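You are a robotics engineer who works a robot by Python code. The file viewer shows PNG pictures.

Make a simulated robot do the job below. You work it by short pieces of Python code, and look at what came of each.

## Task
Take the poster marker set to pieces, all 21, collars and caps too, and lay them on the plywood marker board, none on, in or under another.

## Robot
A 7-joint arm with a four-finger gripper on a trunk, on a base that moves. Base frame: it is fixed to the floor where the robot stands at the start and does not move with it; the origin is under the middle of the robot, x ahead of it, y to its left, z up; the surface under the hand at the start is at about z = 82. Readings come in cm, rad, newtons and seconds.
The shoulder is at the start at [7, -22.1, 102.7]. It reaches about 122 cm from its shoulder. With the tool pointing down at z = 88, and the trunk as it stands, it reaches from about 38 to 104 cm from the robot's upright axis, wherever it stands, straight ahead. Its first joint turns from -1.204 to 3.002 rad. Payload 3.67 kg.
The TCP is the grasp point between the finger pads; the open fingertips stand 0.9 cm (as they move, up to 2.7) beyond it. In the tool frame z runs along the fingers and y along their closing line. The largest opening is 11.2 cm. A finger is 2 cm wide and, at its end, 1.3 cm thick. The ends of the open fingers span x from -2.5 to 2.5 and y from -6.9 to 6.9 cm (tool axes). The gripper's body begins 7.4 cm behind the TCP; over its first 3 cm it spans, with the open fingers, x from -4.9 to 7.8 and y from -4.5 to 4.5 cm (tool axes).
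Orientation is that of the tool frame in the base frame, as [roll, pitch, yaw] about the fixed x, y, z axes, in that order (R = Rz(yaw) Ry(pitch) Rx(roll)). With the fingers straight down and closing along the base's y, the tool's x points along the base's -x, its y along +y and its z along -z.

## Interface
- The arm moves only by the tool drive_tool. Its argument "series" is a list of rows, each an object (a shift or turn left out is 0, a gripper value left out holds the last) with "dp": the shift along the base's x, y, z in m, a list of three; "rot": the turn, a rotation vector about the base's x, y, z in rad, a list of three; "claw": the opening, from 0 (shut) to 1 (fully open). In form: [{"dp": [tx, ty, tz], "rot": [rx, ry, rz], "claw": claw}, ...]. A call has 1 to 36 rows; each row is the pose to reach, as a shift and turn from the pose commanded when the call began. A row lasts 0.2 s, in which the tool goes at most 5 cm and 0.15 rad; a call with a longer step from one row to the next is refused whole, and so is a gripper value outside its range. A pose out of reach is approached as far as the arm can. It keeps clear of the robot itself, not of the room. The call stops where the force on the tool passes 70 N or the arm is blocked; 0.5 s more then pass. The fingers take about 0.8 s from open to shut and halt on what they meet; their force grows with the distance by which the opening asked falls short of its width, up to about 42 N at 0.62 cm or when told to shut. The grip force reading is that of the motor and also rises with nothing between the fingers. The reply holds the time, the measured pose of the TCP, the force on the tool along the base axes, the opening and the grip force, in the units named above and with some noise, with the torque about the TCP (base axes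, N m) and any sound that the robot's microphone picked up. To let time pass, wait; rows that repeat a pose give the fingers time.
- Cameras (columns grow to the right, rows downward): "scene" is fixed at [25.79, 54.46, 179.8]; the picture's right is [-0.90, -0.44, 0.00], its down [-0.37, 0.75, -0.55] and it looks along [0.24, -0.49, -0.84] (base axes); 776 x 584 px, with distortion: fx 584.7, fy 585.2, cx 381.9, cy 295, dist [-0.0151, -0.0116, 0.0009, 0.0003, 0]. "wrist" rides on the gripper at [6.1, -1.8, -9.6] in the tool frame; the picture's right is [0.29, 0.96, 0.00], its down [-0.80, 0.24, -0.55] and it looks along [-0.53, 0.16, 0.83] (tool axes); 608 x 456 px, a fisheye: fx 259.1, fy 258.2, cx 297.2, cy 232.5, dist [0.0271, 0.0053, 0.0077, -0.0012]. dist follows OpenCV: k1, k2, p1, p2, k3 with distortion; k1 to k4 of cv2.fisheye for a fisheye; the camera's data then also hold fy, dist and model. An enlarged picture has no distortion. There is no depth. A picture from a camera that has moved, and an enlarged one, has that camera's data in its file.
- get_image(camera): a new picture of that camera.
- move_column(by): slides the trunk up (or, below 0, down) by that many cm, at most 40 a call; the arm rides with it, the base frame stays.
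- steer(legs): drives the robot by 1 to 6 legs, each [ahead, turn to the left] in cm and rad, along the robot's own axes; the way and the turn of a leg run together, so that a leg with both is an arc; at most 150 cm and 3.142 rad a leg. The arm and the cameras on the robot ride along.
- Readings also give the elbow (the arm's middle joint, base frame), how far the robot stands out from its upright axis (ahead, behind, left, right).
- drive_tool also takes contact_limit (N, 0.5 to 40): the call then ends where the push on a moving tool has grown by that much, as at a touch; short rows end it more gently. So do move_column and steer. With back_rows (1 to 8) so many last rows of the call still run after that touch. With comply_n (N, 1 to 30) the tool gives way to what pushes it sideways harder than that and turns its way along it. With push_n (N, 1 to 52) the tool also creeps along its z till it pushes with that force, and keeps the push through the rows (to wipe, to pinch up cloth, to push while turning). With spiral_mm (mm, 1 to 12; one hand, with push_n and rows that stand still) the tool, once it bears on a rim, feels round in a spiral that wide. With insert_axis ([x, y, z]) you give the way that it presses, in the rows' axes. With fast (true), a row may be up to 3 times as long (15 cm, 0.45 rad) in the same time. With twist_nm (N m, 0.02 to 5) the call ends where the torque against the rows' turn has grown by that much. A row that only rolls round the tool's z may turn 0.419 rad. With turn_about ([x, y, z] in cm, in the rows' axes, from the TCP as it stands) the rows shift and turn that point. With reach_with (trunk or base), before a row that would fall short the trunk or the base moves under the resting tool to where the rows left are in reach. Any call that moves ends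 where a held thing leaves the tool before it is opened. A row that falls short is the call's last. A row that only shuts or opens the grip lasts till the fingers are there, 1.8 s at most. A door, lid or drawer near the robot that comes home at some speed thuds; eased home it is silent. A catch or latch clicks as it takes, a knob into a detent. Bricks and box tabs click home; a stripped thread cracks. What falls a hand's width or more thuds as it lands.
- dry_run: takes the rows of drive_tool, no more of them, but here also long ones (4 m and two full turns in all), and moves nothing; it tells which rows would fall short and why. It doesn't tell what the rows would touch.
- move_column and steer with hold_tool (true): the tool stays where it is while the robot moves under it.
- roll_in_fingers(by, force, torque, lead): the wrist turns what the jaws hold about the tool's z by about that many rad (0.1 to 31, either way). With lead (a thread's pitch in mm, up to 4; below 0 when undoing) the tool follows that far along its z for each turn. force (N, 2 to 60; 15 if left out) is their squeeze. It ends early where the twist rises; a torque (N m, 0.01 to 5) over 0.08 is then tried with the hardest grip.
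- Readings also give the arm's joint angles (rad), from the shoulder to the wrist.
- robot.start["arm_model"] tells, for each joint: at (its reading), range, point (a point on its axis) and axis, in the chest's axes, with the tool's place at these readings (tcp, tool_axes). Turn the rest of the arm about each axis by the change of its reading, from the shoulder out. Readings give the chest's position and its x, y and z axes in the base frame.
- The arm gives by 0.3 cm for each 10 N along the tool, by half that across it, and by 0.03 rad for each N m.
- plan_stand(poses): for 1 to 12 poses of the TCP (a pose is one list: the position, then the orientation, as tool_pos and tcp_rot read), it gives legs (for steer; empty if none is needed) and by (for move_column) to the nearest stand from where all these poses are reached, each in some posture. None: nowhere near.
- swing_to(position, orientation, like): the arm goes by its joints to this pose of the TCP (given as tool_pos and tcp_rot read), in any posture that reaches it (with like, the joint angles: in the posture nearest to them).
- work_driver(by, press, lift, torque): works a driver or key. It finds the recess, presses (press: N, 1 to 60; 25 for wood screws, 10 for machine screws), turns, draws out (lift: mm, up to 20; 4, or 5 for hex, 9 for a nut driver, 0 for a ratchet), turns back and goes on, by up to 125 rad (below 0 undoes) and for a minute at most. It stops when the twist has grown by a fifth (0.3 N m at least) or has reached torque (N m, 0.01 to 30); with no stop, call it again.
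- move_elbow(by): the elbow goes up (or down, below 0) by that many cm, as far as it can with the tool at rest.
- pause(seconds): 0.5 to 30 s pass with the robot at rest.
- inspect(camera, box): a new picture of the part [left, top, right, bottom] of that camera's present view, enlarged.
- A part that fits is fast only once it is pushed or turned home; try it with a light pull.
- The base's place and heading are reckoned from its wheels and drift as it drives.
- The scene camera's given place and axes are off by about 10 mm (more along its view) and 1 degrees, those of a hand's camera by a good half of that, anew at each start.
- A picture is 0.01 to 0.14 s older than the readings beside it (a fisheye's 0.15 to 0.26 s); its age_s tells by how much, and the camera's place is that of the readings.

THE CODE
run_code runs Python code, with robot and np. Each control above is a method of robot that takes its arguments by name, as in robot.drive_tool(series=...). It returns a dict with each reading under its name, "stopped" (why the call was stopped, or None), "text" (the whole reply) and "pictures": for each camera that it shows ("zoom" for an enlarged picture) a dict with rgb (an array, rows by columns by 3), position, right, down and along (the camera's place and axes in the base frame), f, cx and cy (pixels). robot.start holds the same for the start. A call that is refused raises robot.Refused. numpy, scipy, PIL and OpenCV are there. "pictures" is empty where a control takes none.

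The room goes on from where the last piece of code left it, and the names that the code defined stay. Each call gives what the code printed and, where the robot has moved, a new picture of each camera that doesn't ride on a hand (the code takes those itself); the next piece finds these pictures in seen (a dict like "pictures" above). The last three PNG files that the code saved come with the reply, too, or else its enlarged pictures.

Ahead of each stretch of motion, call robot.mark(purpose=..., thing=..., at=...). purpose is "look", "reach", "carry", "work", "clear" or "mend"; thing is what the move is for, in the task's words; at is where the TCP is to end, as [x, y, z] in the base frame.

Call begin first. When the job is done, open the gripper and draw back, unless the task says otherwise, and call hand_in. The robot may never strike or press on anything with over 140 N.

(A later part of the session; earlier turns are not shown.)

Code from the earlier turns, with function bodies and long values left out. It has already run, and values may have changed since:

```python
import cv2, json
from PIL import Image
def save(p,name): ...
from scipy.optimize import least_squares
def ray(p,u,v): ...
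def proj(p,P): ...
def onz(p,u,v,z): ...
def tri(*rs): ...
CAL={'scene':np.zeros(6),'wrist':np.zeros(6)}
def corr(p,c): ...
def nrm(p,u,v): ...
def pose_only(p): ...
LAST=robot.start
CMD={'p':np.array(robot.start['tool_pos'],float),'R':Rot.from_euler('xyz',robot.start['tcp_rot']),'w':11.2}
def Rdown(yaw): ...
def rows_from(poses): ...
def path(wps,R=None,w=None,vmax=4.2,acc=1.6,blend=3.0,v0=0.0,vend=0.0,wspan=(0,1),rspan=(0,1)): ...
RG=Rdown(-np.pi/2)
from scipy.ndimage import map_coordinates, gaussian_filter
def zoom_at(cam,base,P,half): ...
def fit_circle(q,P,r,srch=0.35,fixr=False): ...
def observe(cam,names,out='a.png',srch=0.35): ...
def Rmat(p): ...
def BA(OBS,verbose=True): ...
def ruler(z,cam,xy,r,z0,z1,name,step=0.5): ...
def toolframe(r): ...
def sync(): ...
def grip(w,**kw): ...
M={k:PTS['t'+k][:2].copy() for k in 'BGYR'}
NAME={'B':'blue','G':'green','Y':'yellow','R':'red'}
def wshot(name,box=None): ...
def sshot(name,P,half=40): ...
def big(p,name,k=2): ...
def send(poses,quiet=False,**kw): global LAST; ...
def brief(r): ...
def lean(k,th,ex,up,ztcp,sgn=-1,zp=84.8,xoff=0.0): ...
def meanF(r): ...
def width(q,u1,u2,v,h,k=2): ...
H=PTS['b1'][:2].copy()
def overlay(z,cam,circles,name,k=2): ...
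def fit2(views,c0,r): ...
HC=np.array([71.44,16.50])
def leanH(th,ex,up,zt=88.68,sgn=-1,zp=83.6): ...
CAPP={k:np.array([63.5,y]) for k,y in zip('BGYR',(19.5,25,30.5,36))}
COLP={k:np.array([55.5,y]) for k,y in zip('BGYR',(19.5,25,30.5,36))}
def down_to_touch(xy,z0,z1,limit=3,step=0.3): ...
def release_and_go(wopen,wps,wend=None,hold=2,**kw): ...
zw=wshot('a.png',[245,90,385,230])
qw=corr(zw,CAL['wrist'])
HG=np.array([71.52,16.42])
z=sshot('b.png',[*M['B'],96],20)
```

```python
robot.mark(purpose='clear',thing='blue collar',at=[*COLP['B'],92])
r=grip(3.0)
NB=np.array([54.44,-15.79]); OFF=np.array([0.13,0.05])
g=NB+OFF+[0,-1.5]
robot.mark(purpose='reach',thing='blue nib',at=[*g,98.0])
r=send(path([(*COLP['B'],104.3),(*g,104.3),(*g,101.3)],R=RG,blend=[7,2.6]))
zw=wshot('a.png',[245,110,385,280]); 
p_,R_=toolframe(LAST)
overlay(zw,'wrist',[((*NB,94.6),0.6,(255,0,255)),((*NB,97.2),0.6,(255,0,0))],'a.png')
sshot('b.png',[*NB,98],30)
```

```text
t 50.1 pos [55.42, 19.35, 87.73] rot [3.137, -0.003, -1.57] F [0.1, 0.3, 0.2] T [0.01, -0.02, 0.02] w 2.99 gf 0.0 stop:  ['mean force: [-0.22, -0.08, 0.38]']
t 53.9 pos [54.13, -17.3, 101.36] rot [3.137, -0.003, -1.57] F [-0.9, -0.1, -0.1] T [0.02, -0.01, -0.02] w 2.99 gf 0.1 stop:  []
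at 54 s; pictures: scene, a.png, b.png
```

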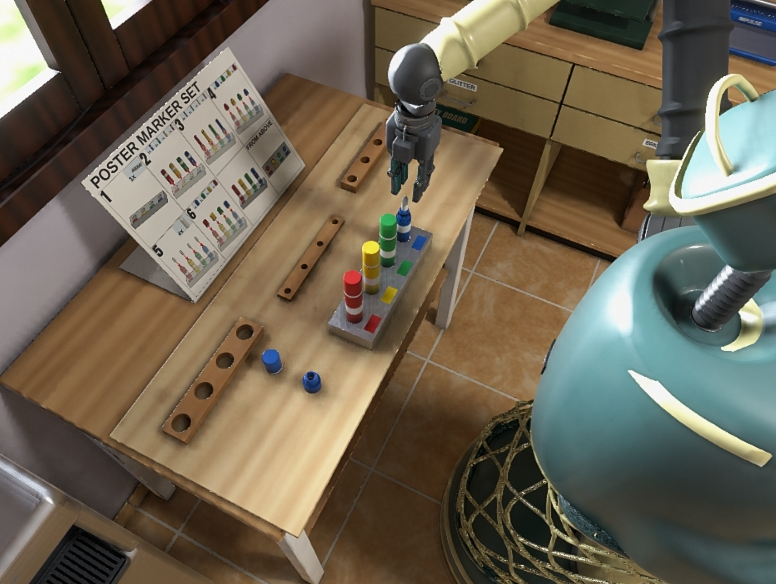

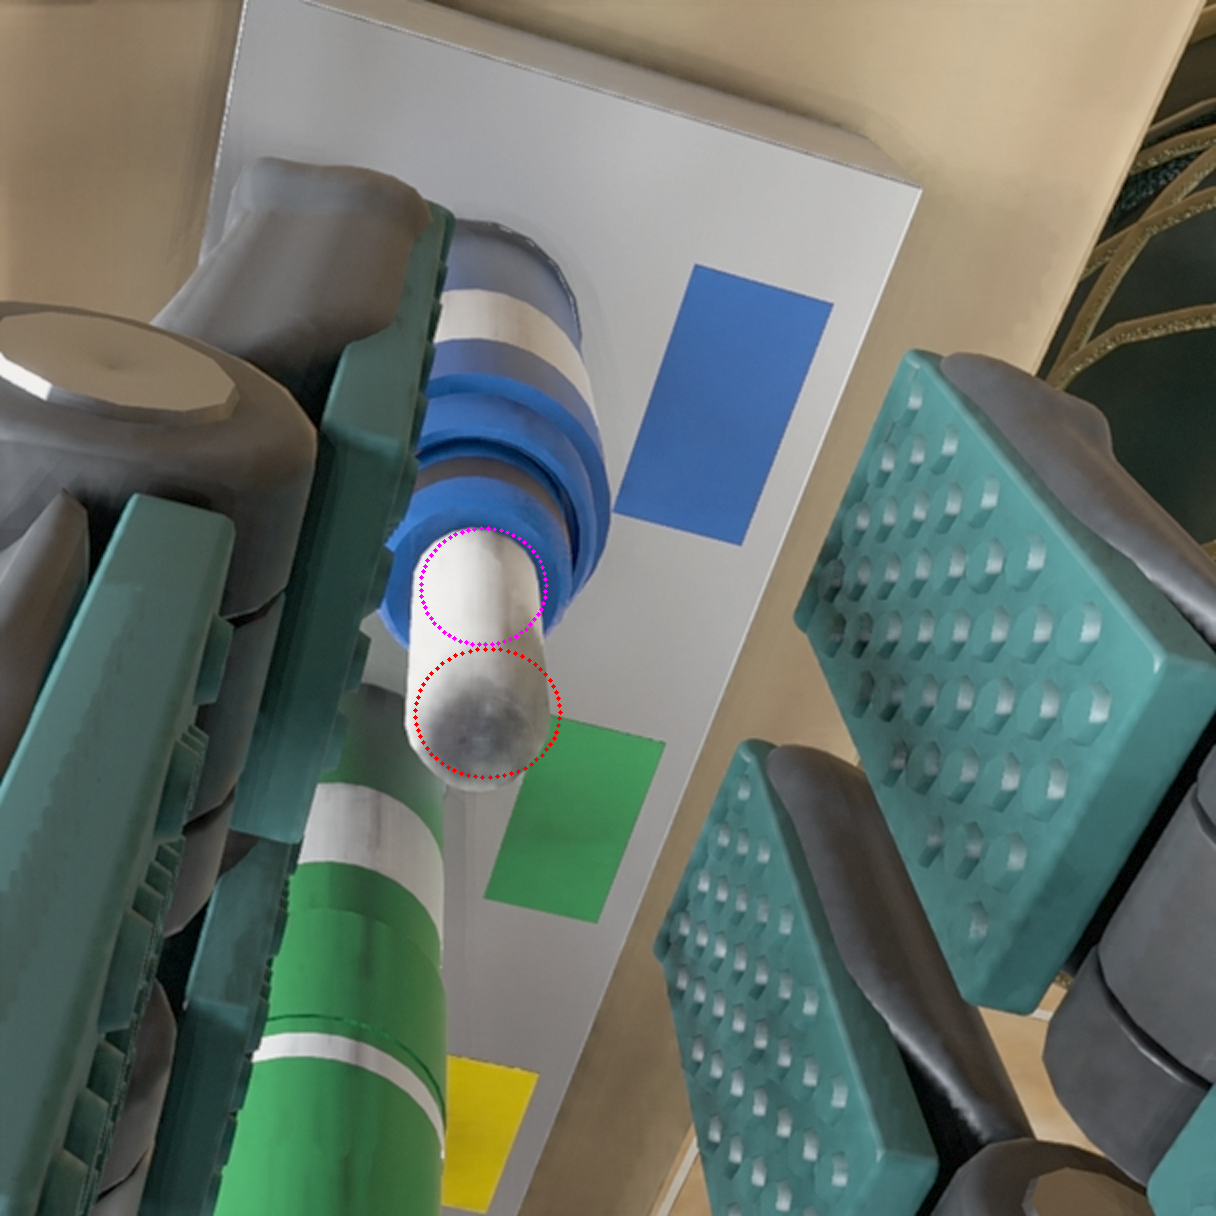

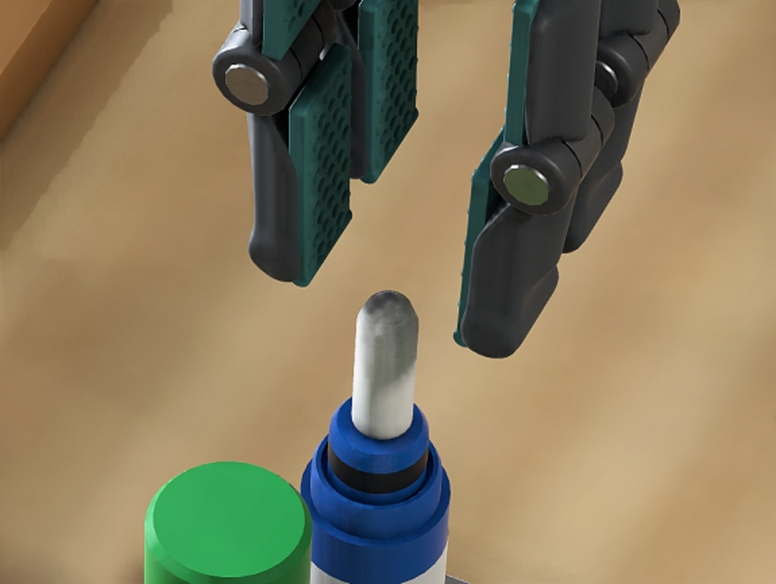

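```python
g=np.array([54.87,-17.25])
r=send(path([(*g,98.05)],R=RG,acc=1.2))
err=np.array([54.5,-17.29])-np.array(r['tool_pos'][:2]); print(err)
p1=CMD['p']+np.r_[np.clip(err,-0.3,0.3)*(np.abs(err)>0.1),0]
r=send([(p1,RG,w) for w in (2.3,1.7,1.25,0.85,0.85,0.85)])
wshot('a.png',[245,110,385,280]); sshot('b.png',[*NB,97],26)
```

```text
t 55.0 pos [54.72, -17.33, 98.1] rot [3.137, -0.003, -1.57] F [0.1, 0.3, 0.2] T [-0.02, 0.01, 0.02] w 2.99 gf 0.0 stop:  []
[-0.22  0.04]
t 56.4 pos [54.37, -17.29, 97.97] rot [3.137, -0.001, -1.57] F [0.2, -0.2, 0.9] T [-0.01, -0.01, 0.0] w 1.21 gf 14.5 stop:  ['mean force: [-0.05, 0.12, 0.14]']
at 56 s; pictures: scene, a.png, b.png
```

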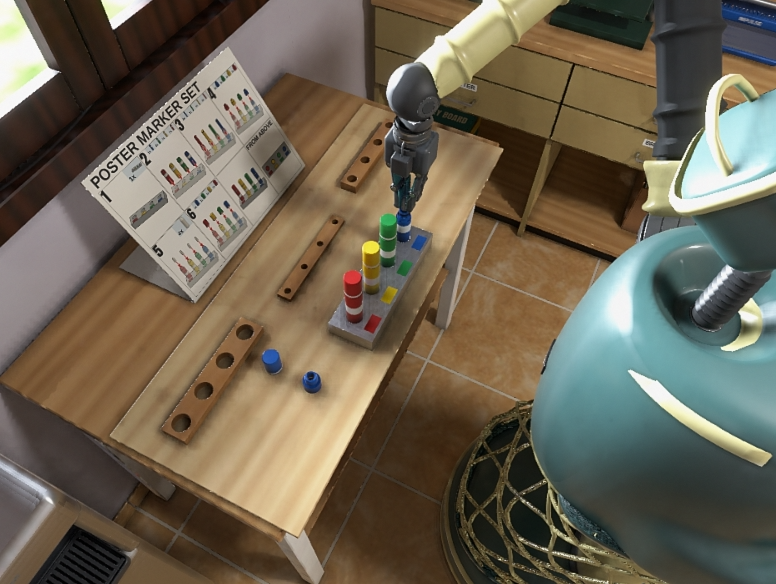

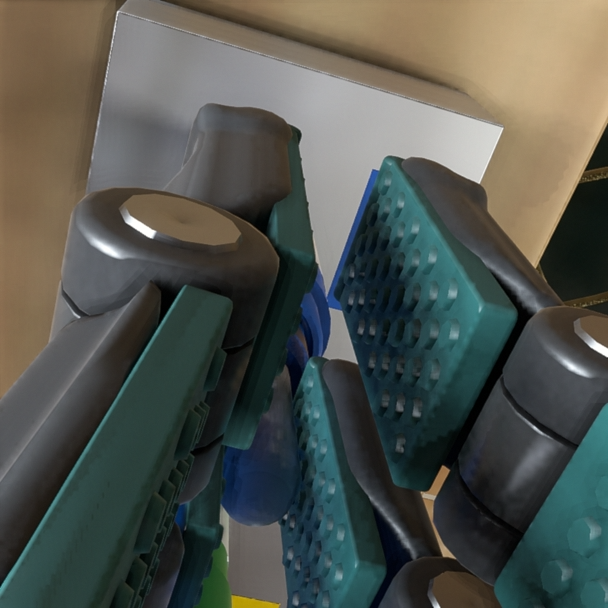

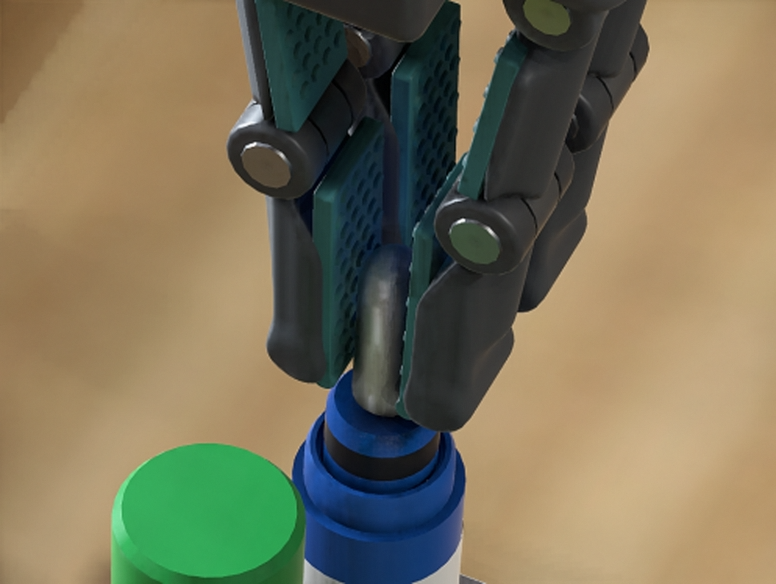

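```python
NIBP={k:np.array([63.6,M[k][1]-1.5]) for k in 'BGYR'}
robot.mark(purpose='carry',thing='blue marker nib',at=[*NIBP['B'],86.1])
r=send(path([(*CMD['p'][:2],100.3),(*NIBP['B'],100.3),(*NIBP['B'],86.9)],R=RG,blend=[1.5,4.5]))
r=down_to_touch(NIBP['B'],86.9,85.6,limit=2,step=0.25)
wshot('a.png',[245,110,385,280]); sshot('b.png',[*NIBP['B'],85],26)
```

```text
t 58.5 pos [63.72, -17.35, 86.88] rot [3.137, -0.001, -1.57] F [0.1, 0.4, -0.1] T [-0.01, 0.0, 0.0] w 1.21 gf 14.9 stop:  []
t 59.9 pos [63.54, -17.27, 86.27] rot [3.137, -0.001, -1.57] F [-0.2, -0.2, 0.5] T [-0.01, -0.02, -0.02] w 1.21 gf 15.0 stop: stopped in row 4: the force on the tool changed by as much as was asked; th []
at 60 s; pictures: scene, a.png, b.png
```

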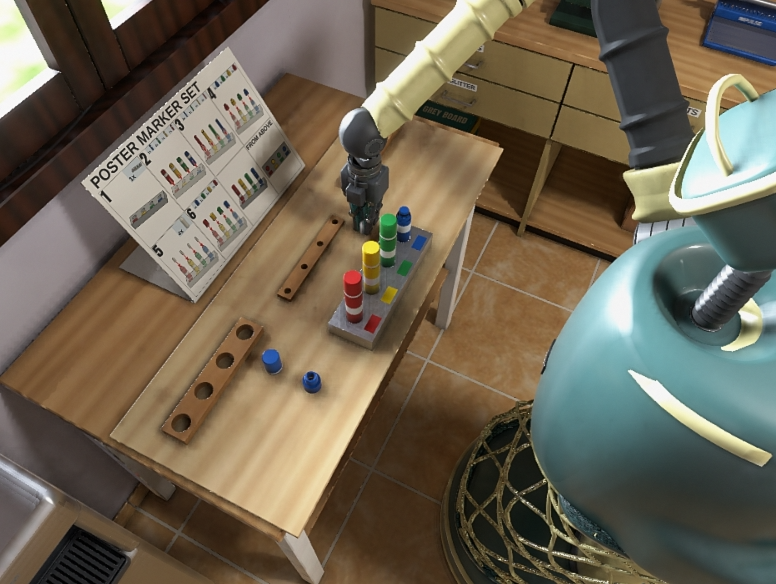

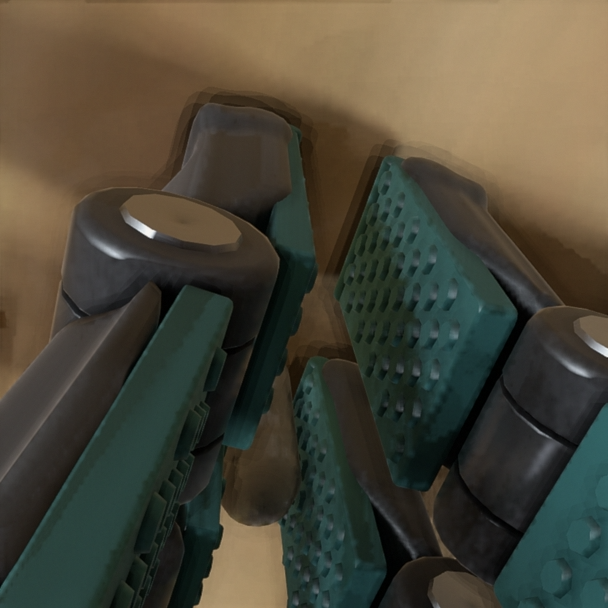

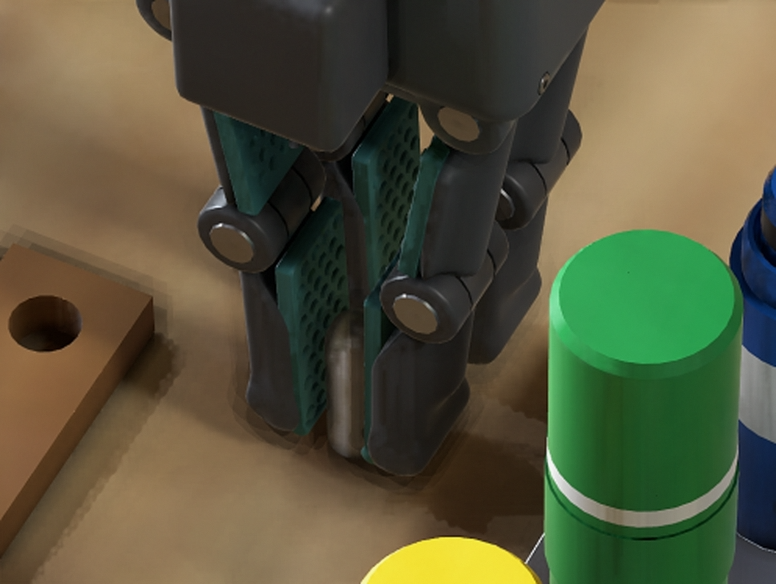

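```python
robot.mark(purpose='clear',thing='blue marker nib',at=[*NIBP['B'],91])
r=send([(CMD['p'],RG,w) for w in (1.6,2.2,3.0)])
M0={k:M[k].copy() for k in M}
for k in 'GYR': M[k]=M0[k]+[0.10,0.03]
def to_cap(k):
    robot.mark(purpose='reach',thing=NAME[k]+' cap',at=[*M[k],98.4])
    r=send(path([(*CMD['p'][:2],104.2),(*M[k],104.2),(*M[k],98.4)],R=RG,w=5.2,wspan=(0.25,1),blend=[3.5,2.2]))
    return grip(2.3)
ps=path([(*CMD['p'][:2],104.2),(*M['G'],104.2),(*M['G'],98.4)],R=RG,w=5.2,wspan=(0.25,1),blend=[3.5,2.2]); print(np.array([p[0] for p in ps]))
r=to_cap('G')
sshot('b.png',[59,-12,91],45)
```

```text
t 60.8 pos [63.55, -17.29, 86.31] rot [3.137, 0.001, -1.57] F [0.6, 0.1, -0.3] T [-0.05, -0.01, -0.01] w 3.06 gf 0.0 stop:  ['mean force: [-0.05, 0.14, 0.23]']
[[ 63.6  -17.24  87.15]
 [ 63.6  -17.24  89.45]
 [ 63.6  -17.24  93.11]
 [ 63.6  -17.24  97.08]
 [ 63.59 -17.23 101.06]
 [ 62.02 -15.75 104.04]
 [ 59.14 -13.03 104.2 ]
 [ 56.32 -10.37 104.2 ]
 [ 54.62  -8.76 102.63]
 [ 54.58  -8.72 100.36]
 [ 54.58  -8.72  98.95]
 [ 54.58  -8.72  98.4 ]]
t 63.6 pos [54.48, -8.96, 98.38] rot [3.136, 0.002, -1.571] F [0.4, 0.3, -0.4] T [0.0, -0.02, -0.02] w 5.15 gf 0.1 stop:  []
t 64.3 pos [54.47, -8.94, 98.37] rot [3.136, 0.004, -1.571] F [-0.7, 0.6, 1.0] T [0.02, -0.02, -0.03] w 2.95 gf 32.9 stop:  ['mean force: [0.09, 0.05, 0.06]']
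at 64 s; pictures: scene, b.png
```

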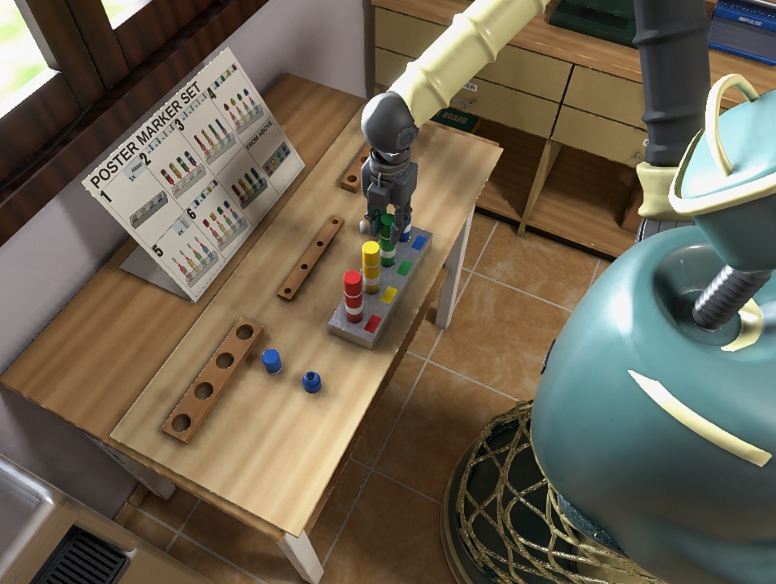

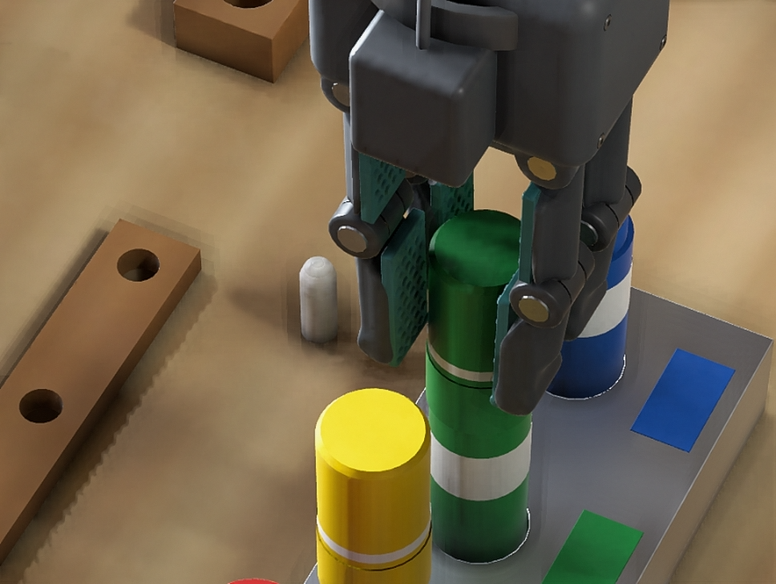

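```python
def pop_head(k,ex=0.3,sgn=-1):
    robot.mark(purpose='work',thing=NAME[k]+' collar with its cap, off the barrel',at=[M[k][0],M[k][1]+sgn*1.1,98.9])
    ps=[lean(k,t,e*ex,u,98.42,sgn) for t,e,u in[(0.02,0.2,0),(0.045,0.6,0),(0.066,1,0.02),(0.068,1,0.12),(0.068,1,0.28),(0.068,1,0.42),(0.068,1,0.5),(0.068,1,0.5)]]
    return send(ps,contact_limit=25)
r=pop_head('G')
sshot('b.png',[*M['G'],93],32)
```

```text
t 66.1 pos [54.42, -9.95, 98.84] rot [3.138, 0.077, -1.57] F [0.4, 6.9, -1.9] T [0.34, -0.01, 0.01] w 2.88 gf 32.7 stop:  ['heard: pop']
at 66 s; pictures: scene, b.png
```

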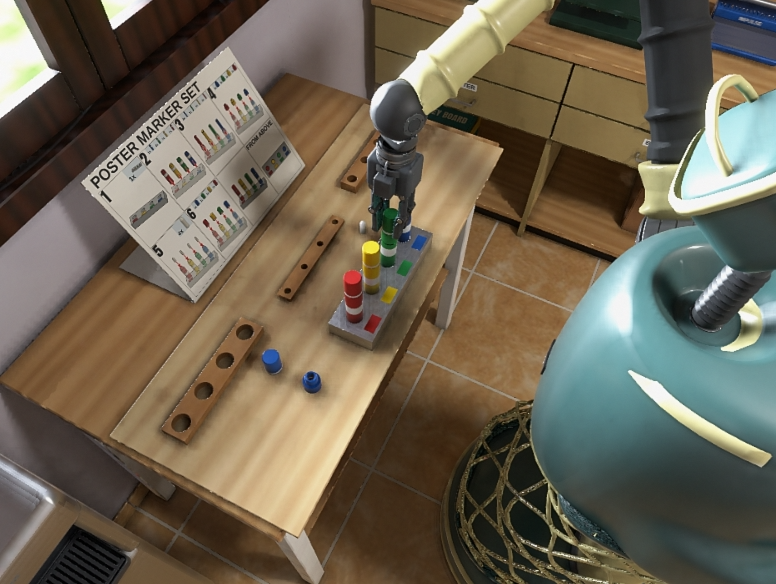

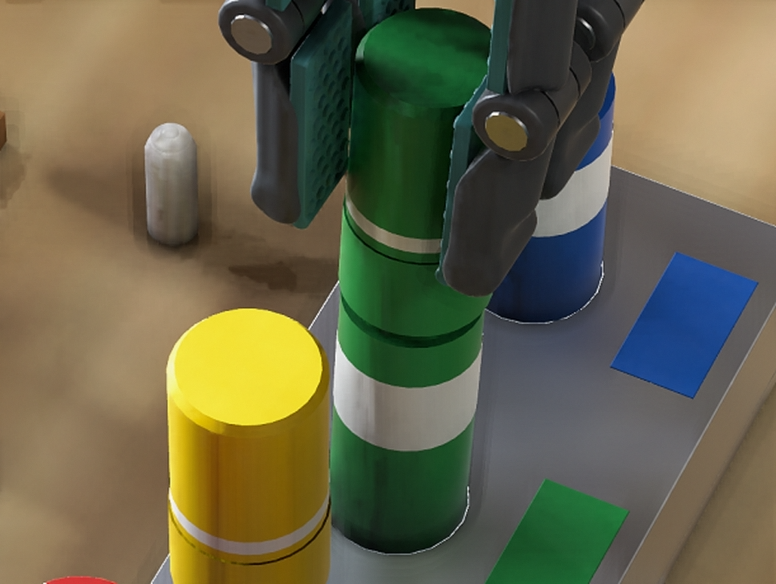

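```python
def lift_and_carry(k,ex=0.3,sgn=-1,aim=(71.55,16.45)):
    robot.mark(purpose='carry',thing=NAME[k]+' collar with its cap, to the rack hole',at=[*aim,88.7])
    ps=[lean(k,t,e*ex,u,98.42,sgn) for t,e,u in[(0.045,0.55,0.52),(0.02,0.2,0.6),(0,0,0.85),(0,0,1.3),(0,0,1.9),(0,0,2.6),(0,0,3.3),(0,0,4.1),(0,0,5.0)]]
    keep=dict(CMD); CMD['p']=ps[-1][0]; CMD['R']=RG
    mid=np.array([63.5,M[k][1]+0.3*(aim[1]-M[k][1])])
    ps+=path([(*M[k],107.0),(*mid,106),(*aim,97),(*aim,90.9)],R=RG,blend=[1.5,6,4],acc=1.2,v0=0.9)
    CMD.update(keep)
    return send(ps)
def arcfit(q,c,r,srch,mode,a0=-135,a1=-50):
    img=gaussian_filter(q['rgb'].astype(float)+6,(1,1,0))
    th=np.radians(np.linspace(a0,a1,50)); U=np.c_[np.cos(th),np.sin(th),0*th]; rr=r+np.linspace(*srch,121)
    X=np.array(c)[None,None]+U[:,None]*rr[None,:,None]; uv=proj(q,X.reshape(-1,3))
    val=np.stack([map_coordinates(img[...,k],[uv[:,1],uv[:,0]],order=1,mode='nearest') for k in range(3)],-1).reshape(len(th),len(rr),3)
    L=np.log(val)
    if mode=='chroma': g=np.linalg.norm(np.gradient(L-L.mean(2,keepdims=True),axis=1),axis=2)
    else: g=np.gradient(L.mean(2),axis=1)
    E=X[np.arange(len(th)),g.argmax(1)]
    s=least_squares(lambda x:np.linalg.norm(E[:,:2]-x,axis=1)-r,np.array(c)[:2],loss='cauchy',f_scale=0.02)
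    return s.x,E,float(np.mean(np.abs(s.fun)<0.04))
def align():
    zw=robot.inspect(camera='wrist',box=[265,100,365,200])['pictures']['zoom']; q=corr(zw,CAL['wrist'])
    p_,R_=toolframe(LAST); cb=p_+R_@[0,0,6.05]
    c,E,f1=arcfit(q,cb,1.575,(-0.2,0.45),'chroma',-170,-75)
    hz=84.3
    h,E2,f2=arcfit(q,[71.39,16.40,hz],1.64,(-0.15,0.25),'lum',-150,-75)
    im=cv2.resize(zw['rgb'],None,fx=1.5,fy=1.5); im=(255*(im/255.)**0.7).astype(np.uint8)
    for EE,col in((E,(0,255,255)),(E2,(255,0,255))):
        for a in (proj(q,EE)+.5)*1.5-.5: cv2.circle(im,(int(round(a[0])),int(round(a[1]))),1,col,-1)
    Image.fromarray(im).save('a.png')
    print('collar',c,f1,'hole',h,f2,'shift',h-c,'collar-tcp',c-p_[:2])
    return h-c
r=lift_and_carry('G')
d=align()
sshot('b.png',[*M['G'],95],28)
```

```text
t 71.2 pos [71.46, 16.41, 91.14] rot [3.139, 0.004, -1.568] F [-0.3, -0.2, -0.4] T [0.01, -0.01, 0.02] w 2.88 gf 32.5 stop:  []
collar [71.38 16.47] 0.7 hole [71.3  16.54] 0.92 shift [-0.08  0.07] collar-tcp [-0.08  0.06]
at 71 s; pictures: scene, a.png, b.png
```

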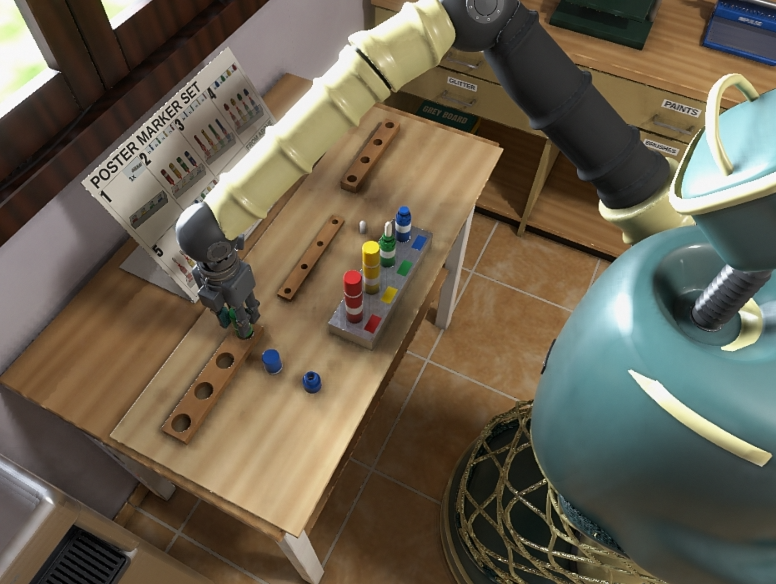

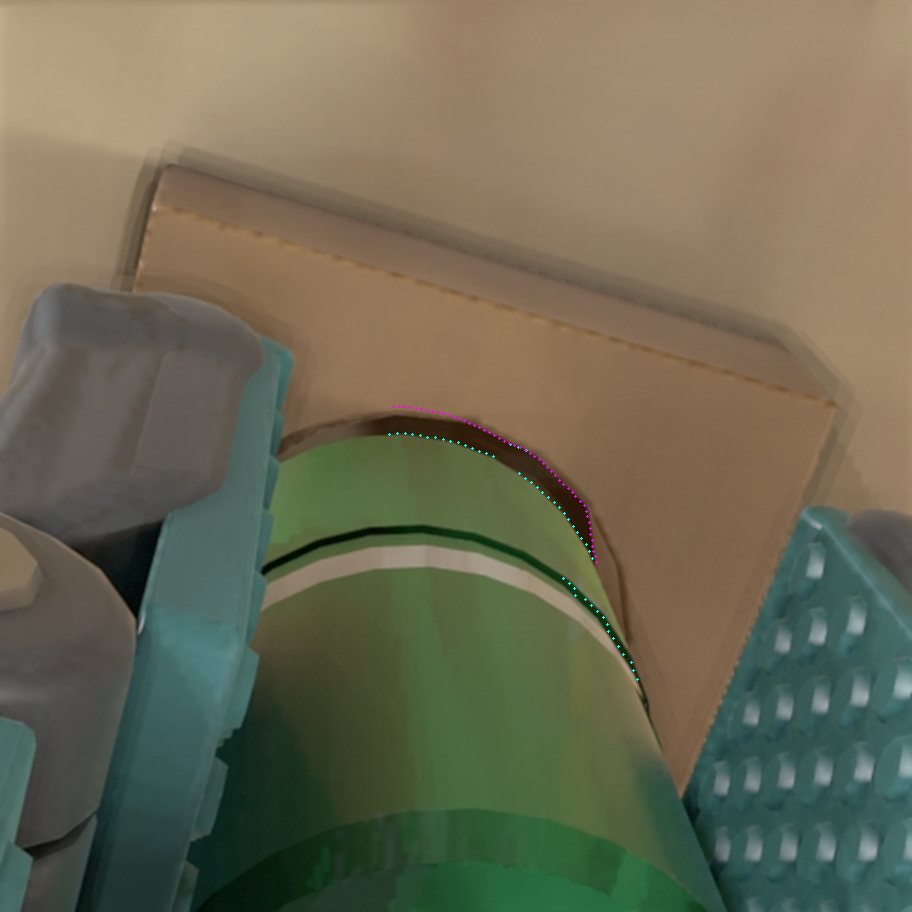

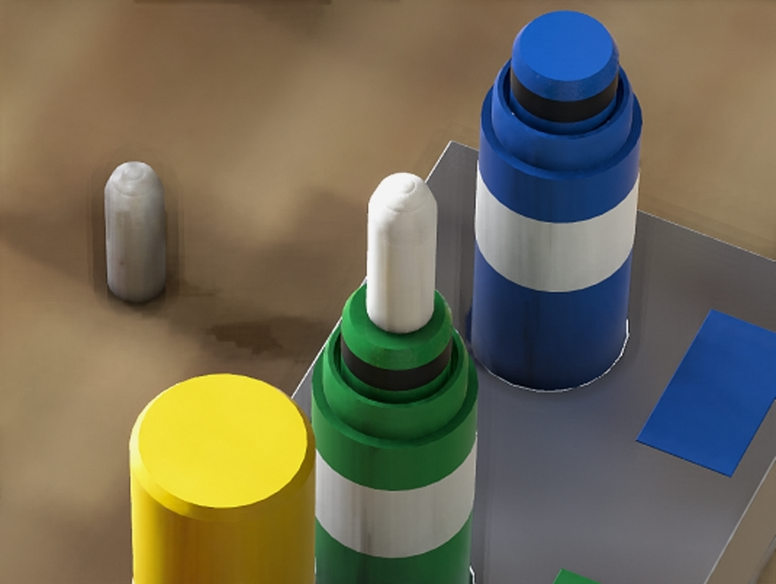

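```python
zw=robot.inspect(camera='wrist',box=[265,100,365,200])['pictures']['zoom']; q=corr(zw,CAL['wrist']); p_,R_=toolframe(LAST)
def fit1(q,pts,k,z,r,c0):
    E=np.array([onz(q,(u+.5)/k-.5,(v+.5)/k-.5,z)[:2] for u,v in pts])
    s=least_squares(lambda x:np.linalg.norm(E-x,axis=1)-r,np.array(c0)); return s.x,np.abs(s.fun).max()
h=fit1(q,[(290,445),(345,425),(400,415),(465,424),(530,455),(585,505),(620,565),(630,635)],1.5,84.3,1.65,[71.4,16.4])
c=fit1(q,[(285,460),(330,443),(400,434),(460,443),(520,474),(570,515),(595,557)],1.5,p_[2]-6.05,1.575,[71.4,16.4])
print(h,c,h[0]-c[0],CMD['p'])
```

```text
(array([71.17, 16.57]), np.float64(0.03588813525587886)) (array([71.36, 16.46]), np.float64(0.018865901559827147)) [-0.19  0.11] [71.55 16.45 90.9 ]
at 71 s; pictures: 202_zoom.png
```

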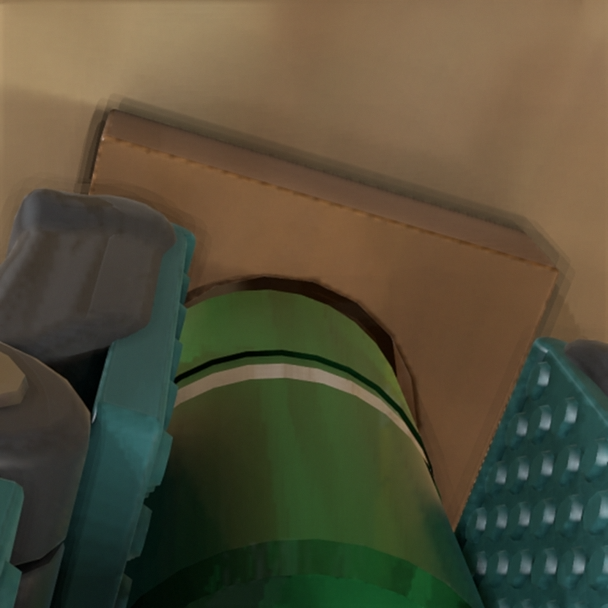

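```python
def insert(xy):
    return send([((*xy,h),RG,None) for h in (90.65,90.4,90.15,89.8,89.4,89.0,88.7,88.45,88.2)],contact_limit=5)
r=insert((71.40,16.52))
if r['tool_pos'][2]>89.5:
    zw=robot.inspect(camera='wrist',box=[265,100,365,200])['pictures']['zoom']; overlay(zw,'wrist',[],'a.png'); z=sshot('b.png',[*H,85],16); overlay(z,'scene',[],'b.png')
```

```text
t 72.7 pos [71.21, 16.35, 90.31] rot [3.14, 0.004, -1.568] F [-0.1, -0.7, 1.3] T [0.02, 0.01, -0.01] w 2.88 gf 32.5 stop: stopped in row 5: the force on the tool changed by as much as was asked; th []
at 73 s; pictures: scene, a.png, b.png
```

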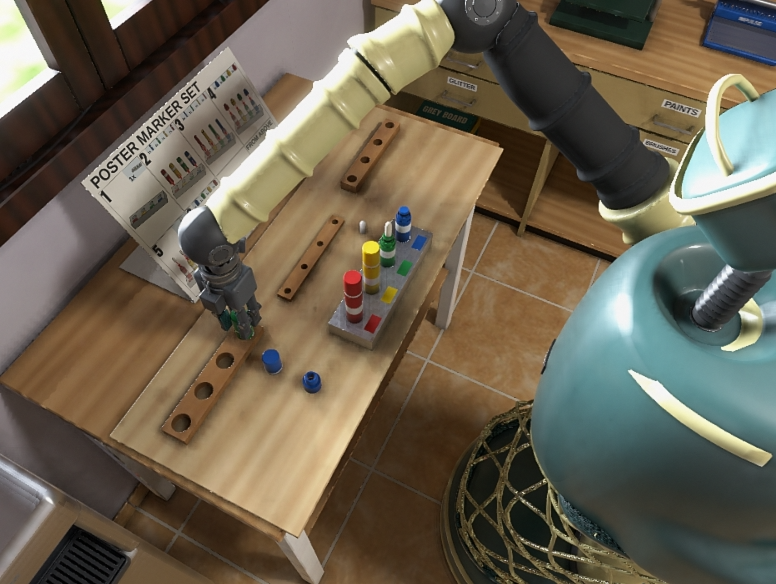

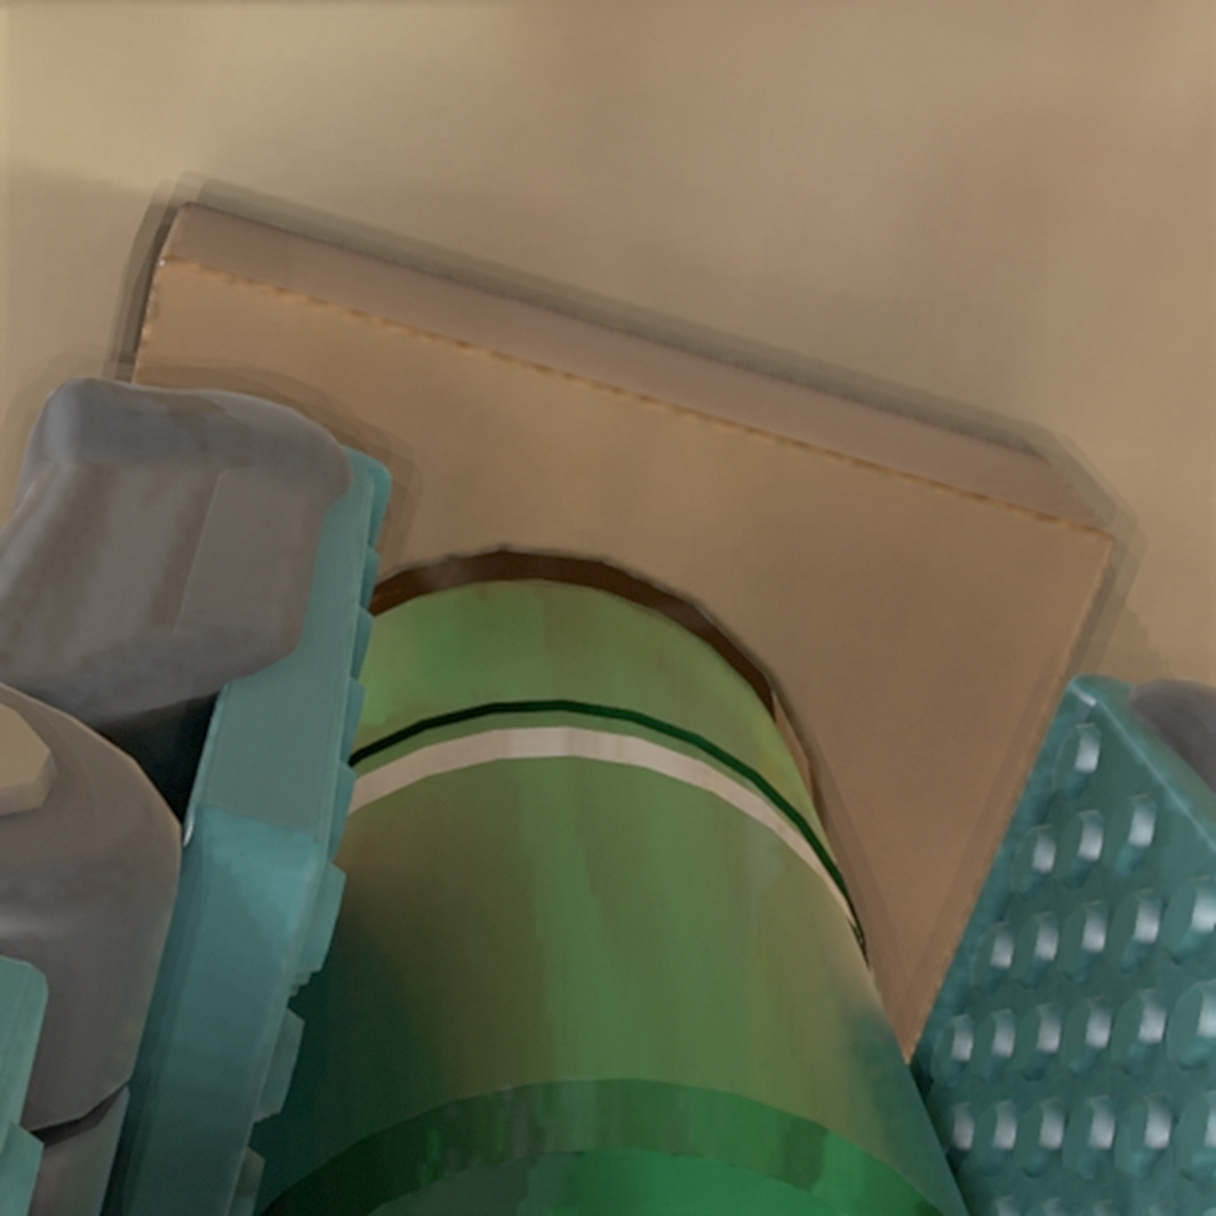

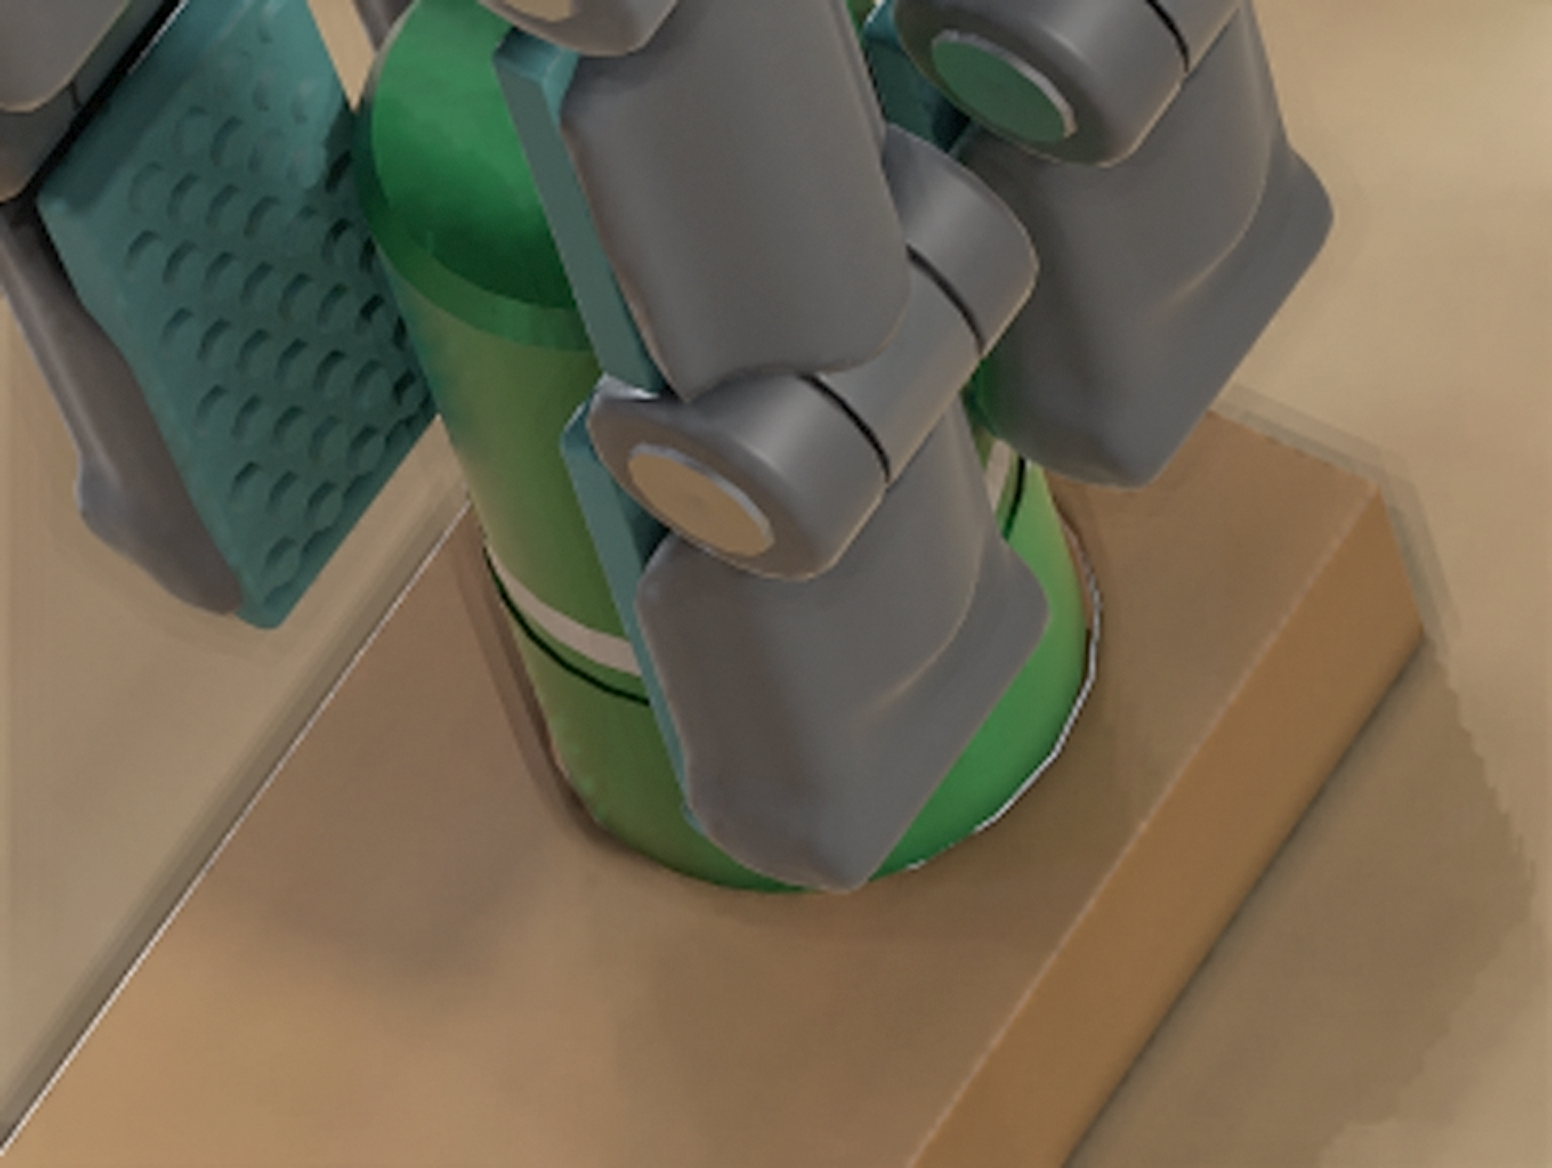

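```python
HC=np.array([71.42,16.45])
r=send([((*HC,h),RG,None) for h in (90.38,90.25,90.0,89.6,89.2,88.85,88.6,88.35,88.1)],contact_limit=5)
if r['tool_pos'][2]>89.5:
    zw=robot.inspect(camera='wrist',box=[265,100,365,200])['pictures']['zoom']; overlay(zw,'wrist',[],'a.png'); z=sshot('b.png',[*H,85],16); overlay(z,'scene',[],'b.png')
else:
    def pop_cap(k,zt):
        robot.mark(purpose='work',thing=NAME[k]+' cap, off its collar',at=[HC[0],HC[1]-1.2,zt+0.6])
        return send([leanH(t,e,u,zt) for t,e,u in[(0.04,0,0),(0.08,0.04,-0.03),(0.12,0.1,-0.08),(0.15,0.17,-0.08),(0.167,0.22,-0.02),(0.172,0.24,0.12),(0.176,0.26,0.28),(0.18,0.27,0.42),(0.18,0.27,0.52),(0.18,0.27,0.52)]],contact_limit=25)
    ZT=r['tool_pos'][2]; ZT=0.5*(ZT+88.65)
    r=pop_cap('G',ZT)
    sshot('b.png',[*H,86],20)
```

```text
t 74.0 pos [71.26, 16.33, 90.26] rot [3.139, 0.004, -1.568] F [-0.2, 0.9, -0.9] T [0.02, -0.02, -0.01] w 2.88 gf 32.9 stop: stopped in row 4: the force on the tool changed by as much as was asked; th []
at 74 s; pictures: scene, a.png, b.png
```

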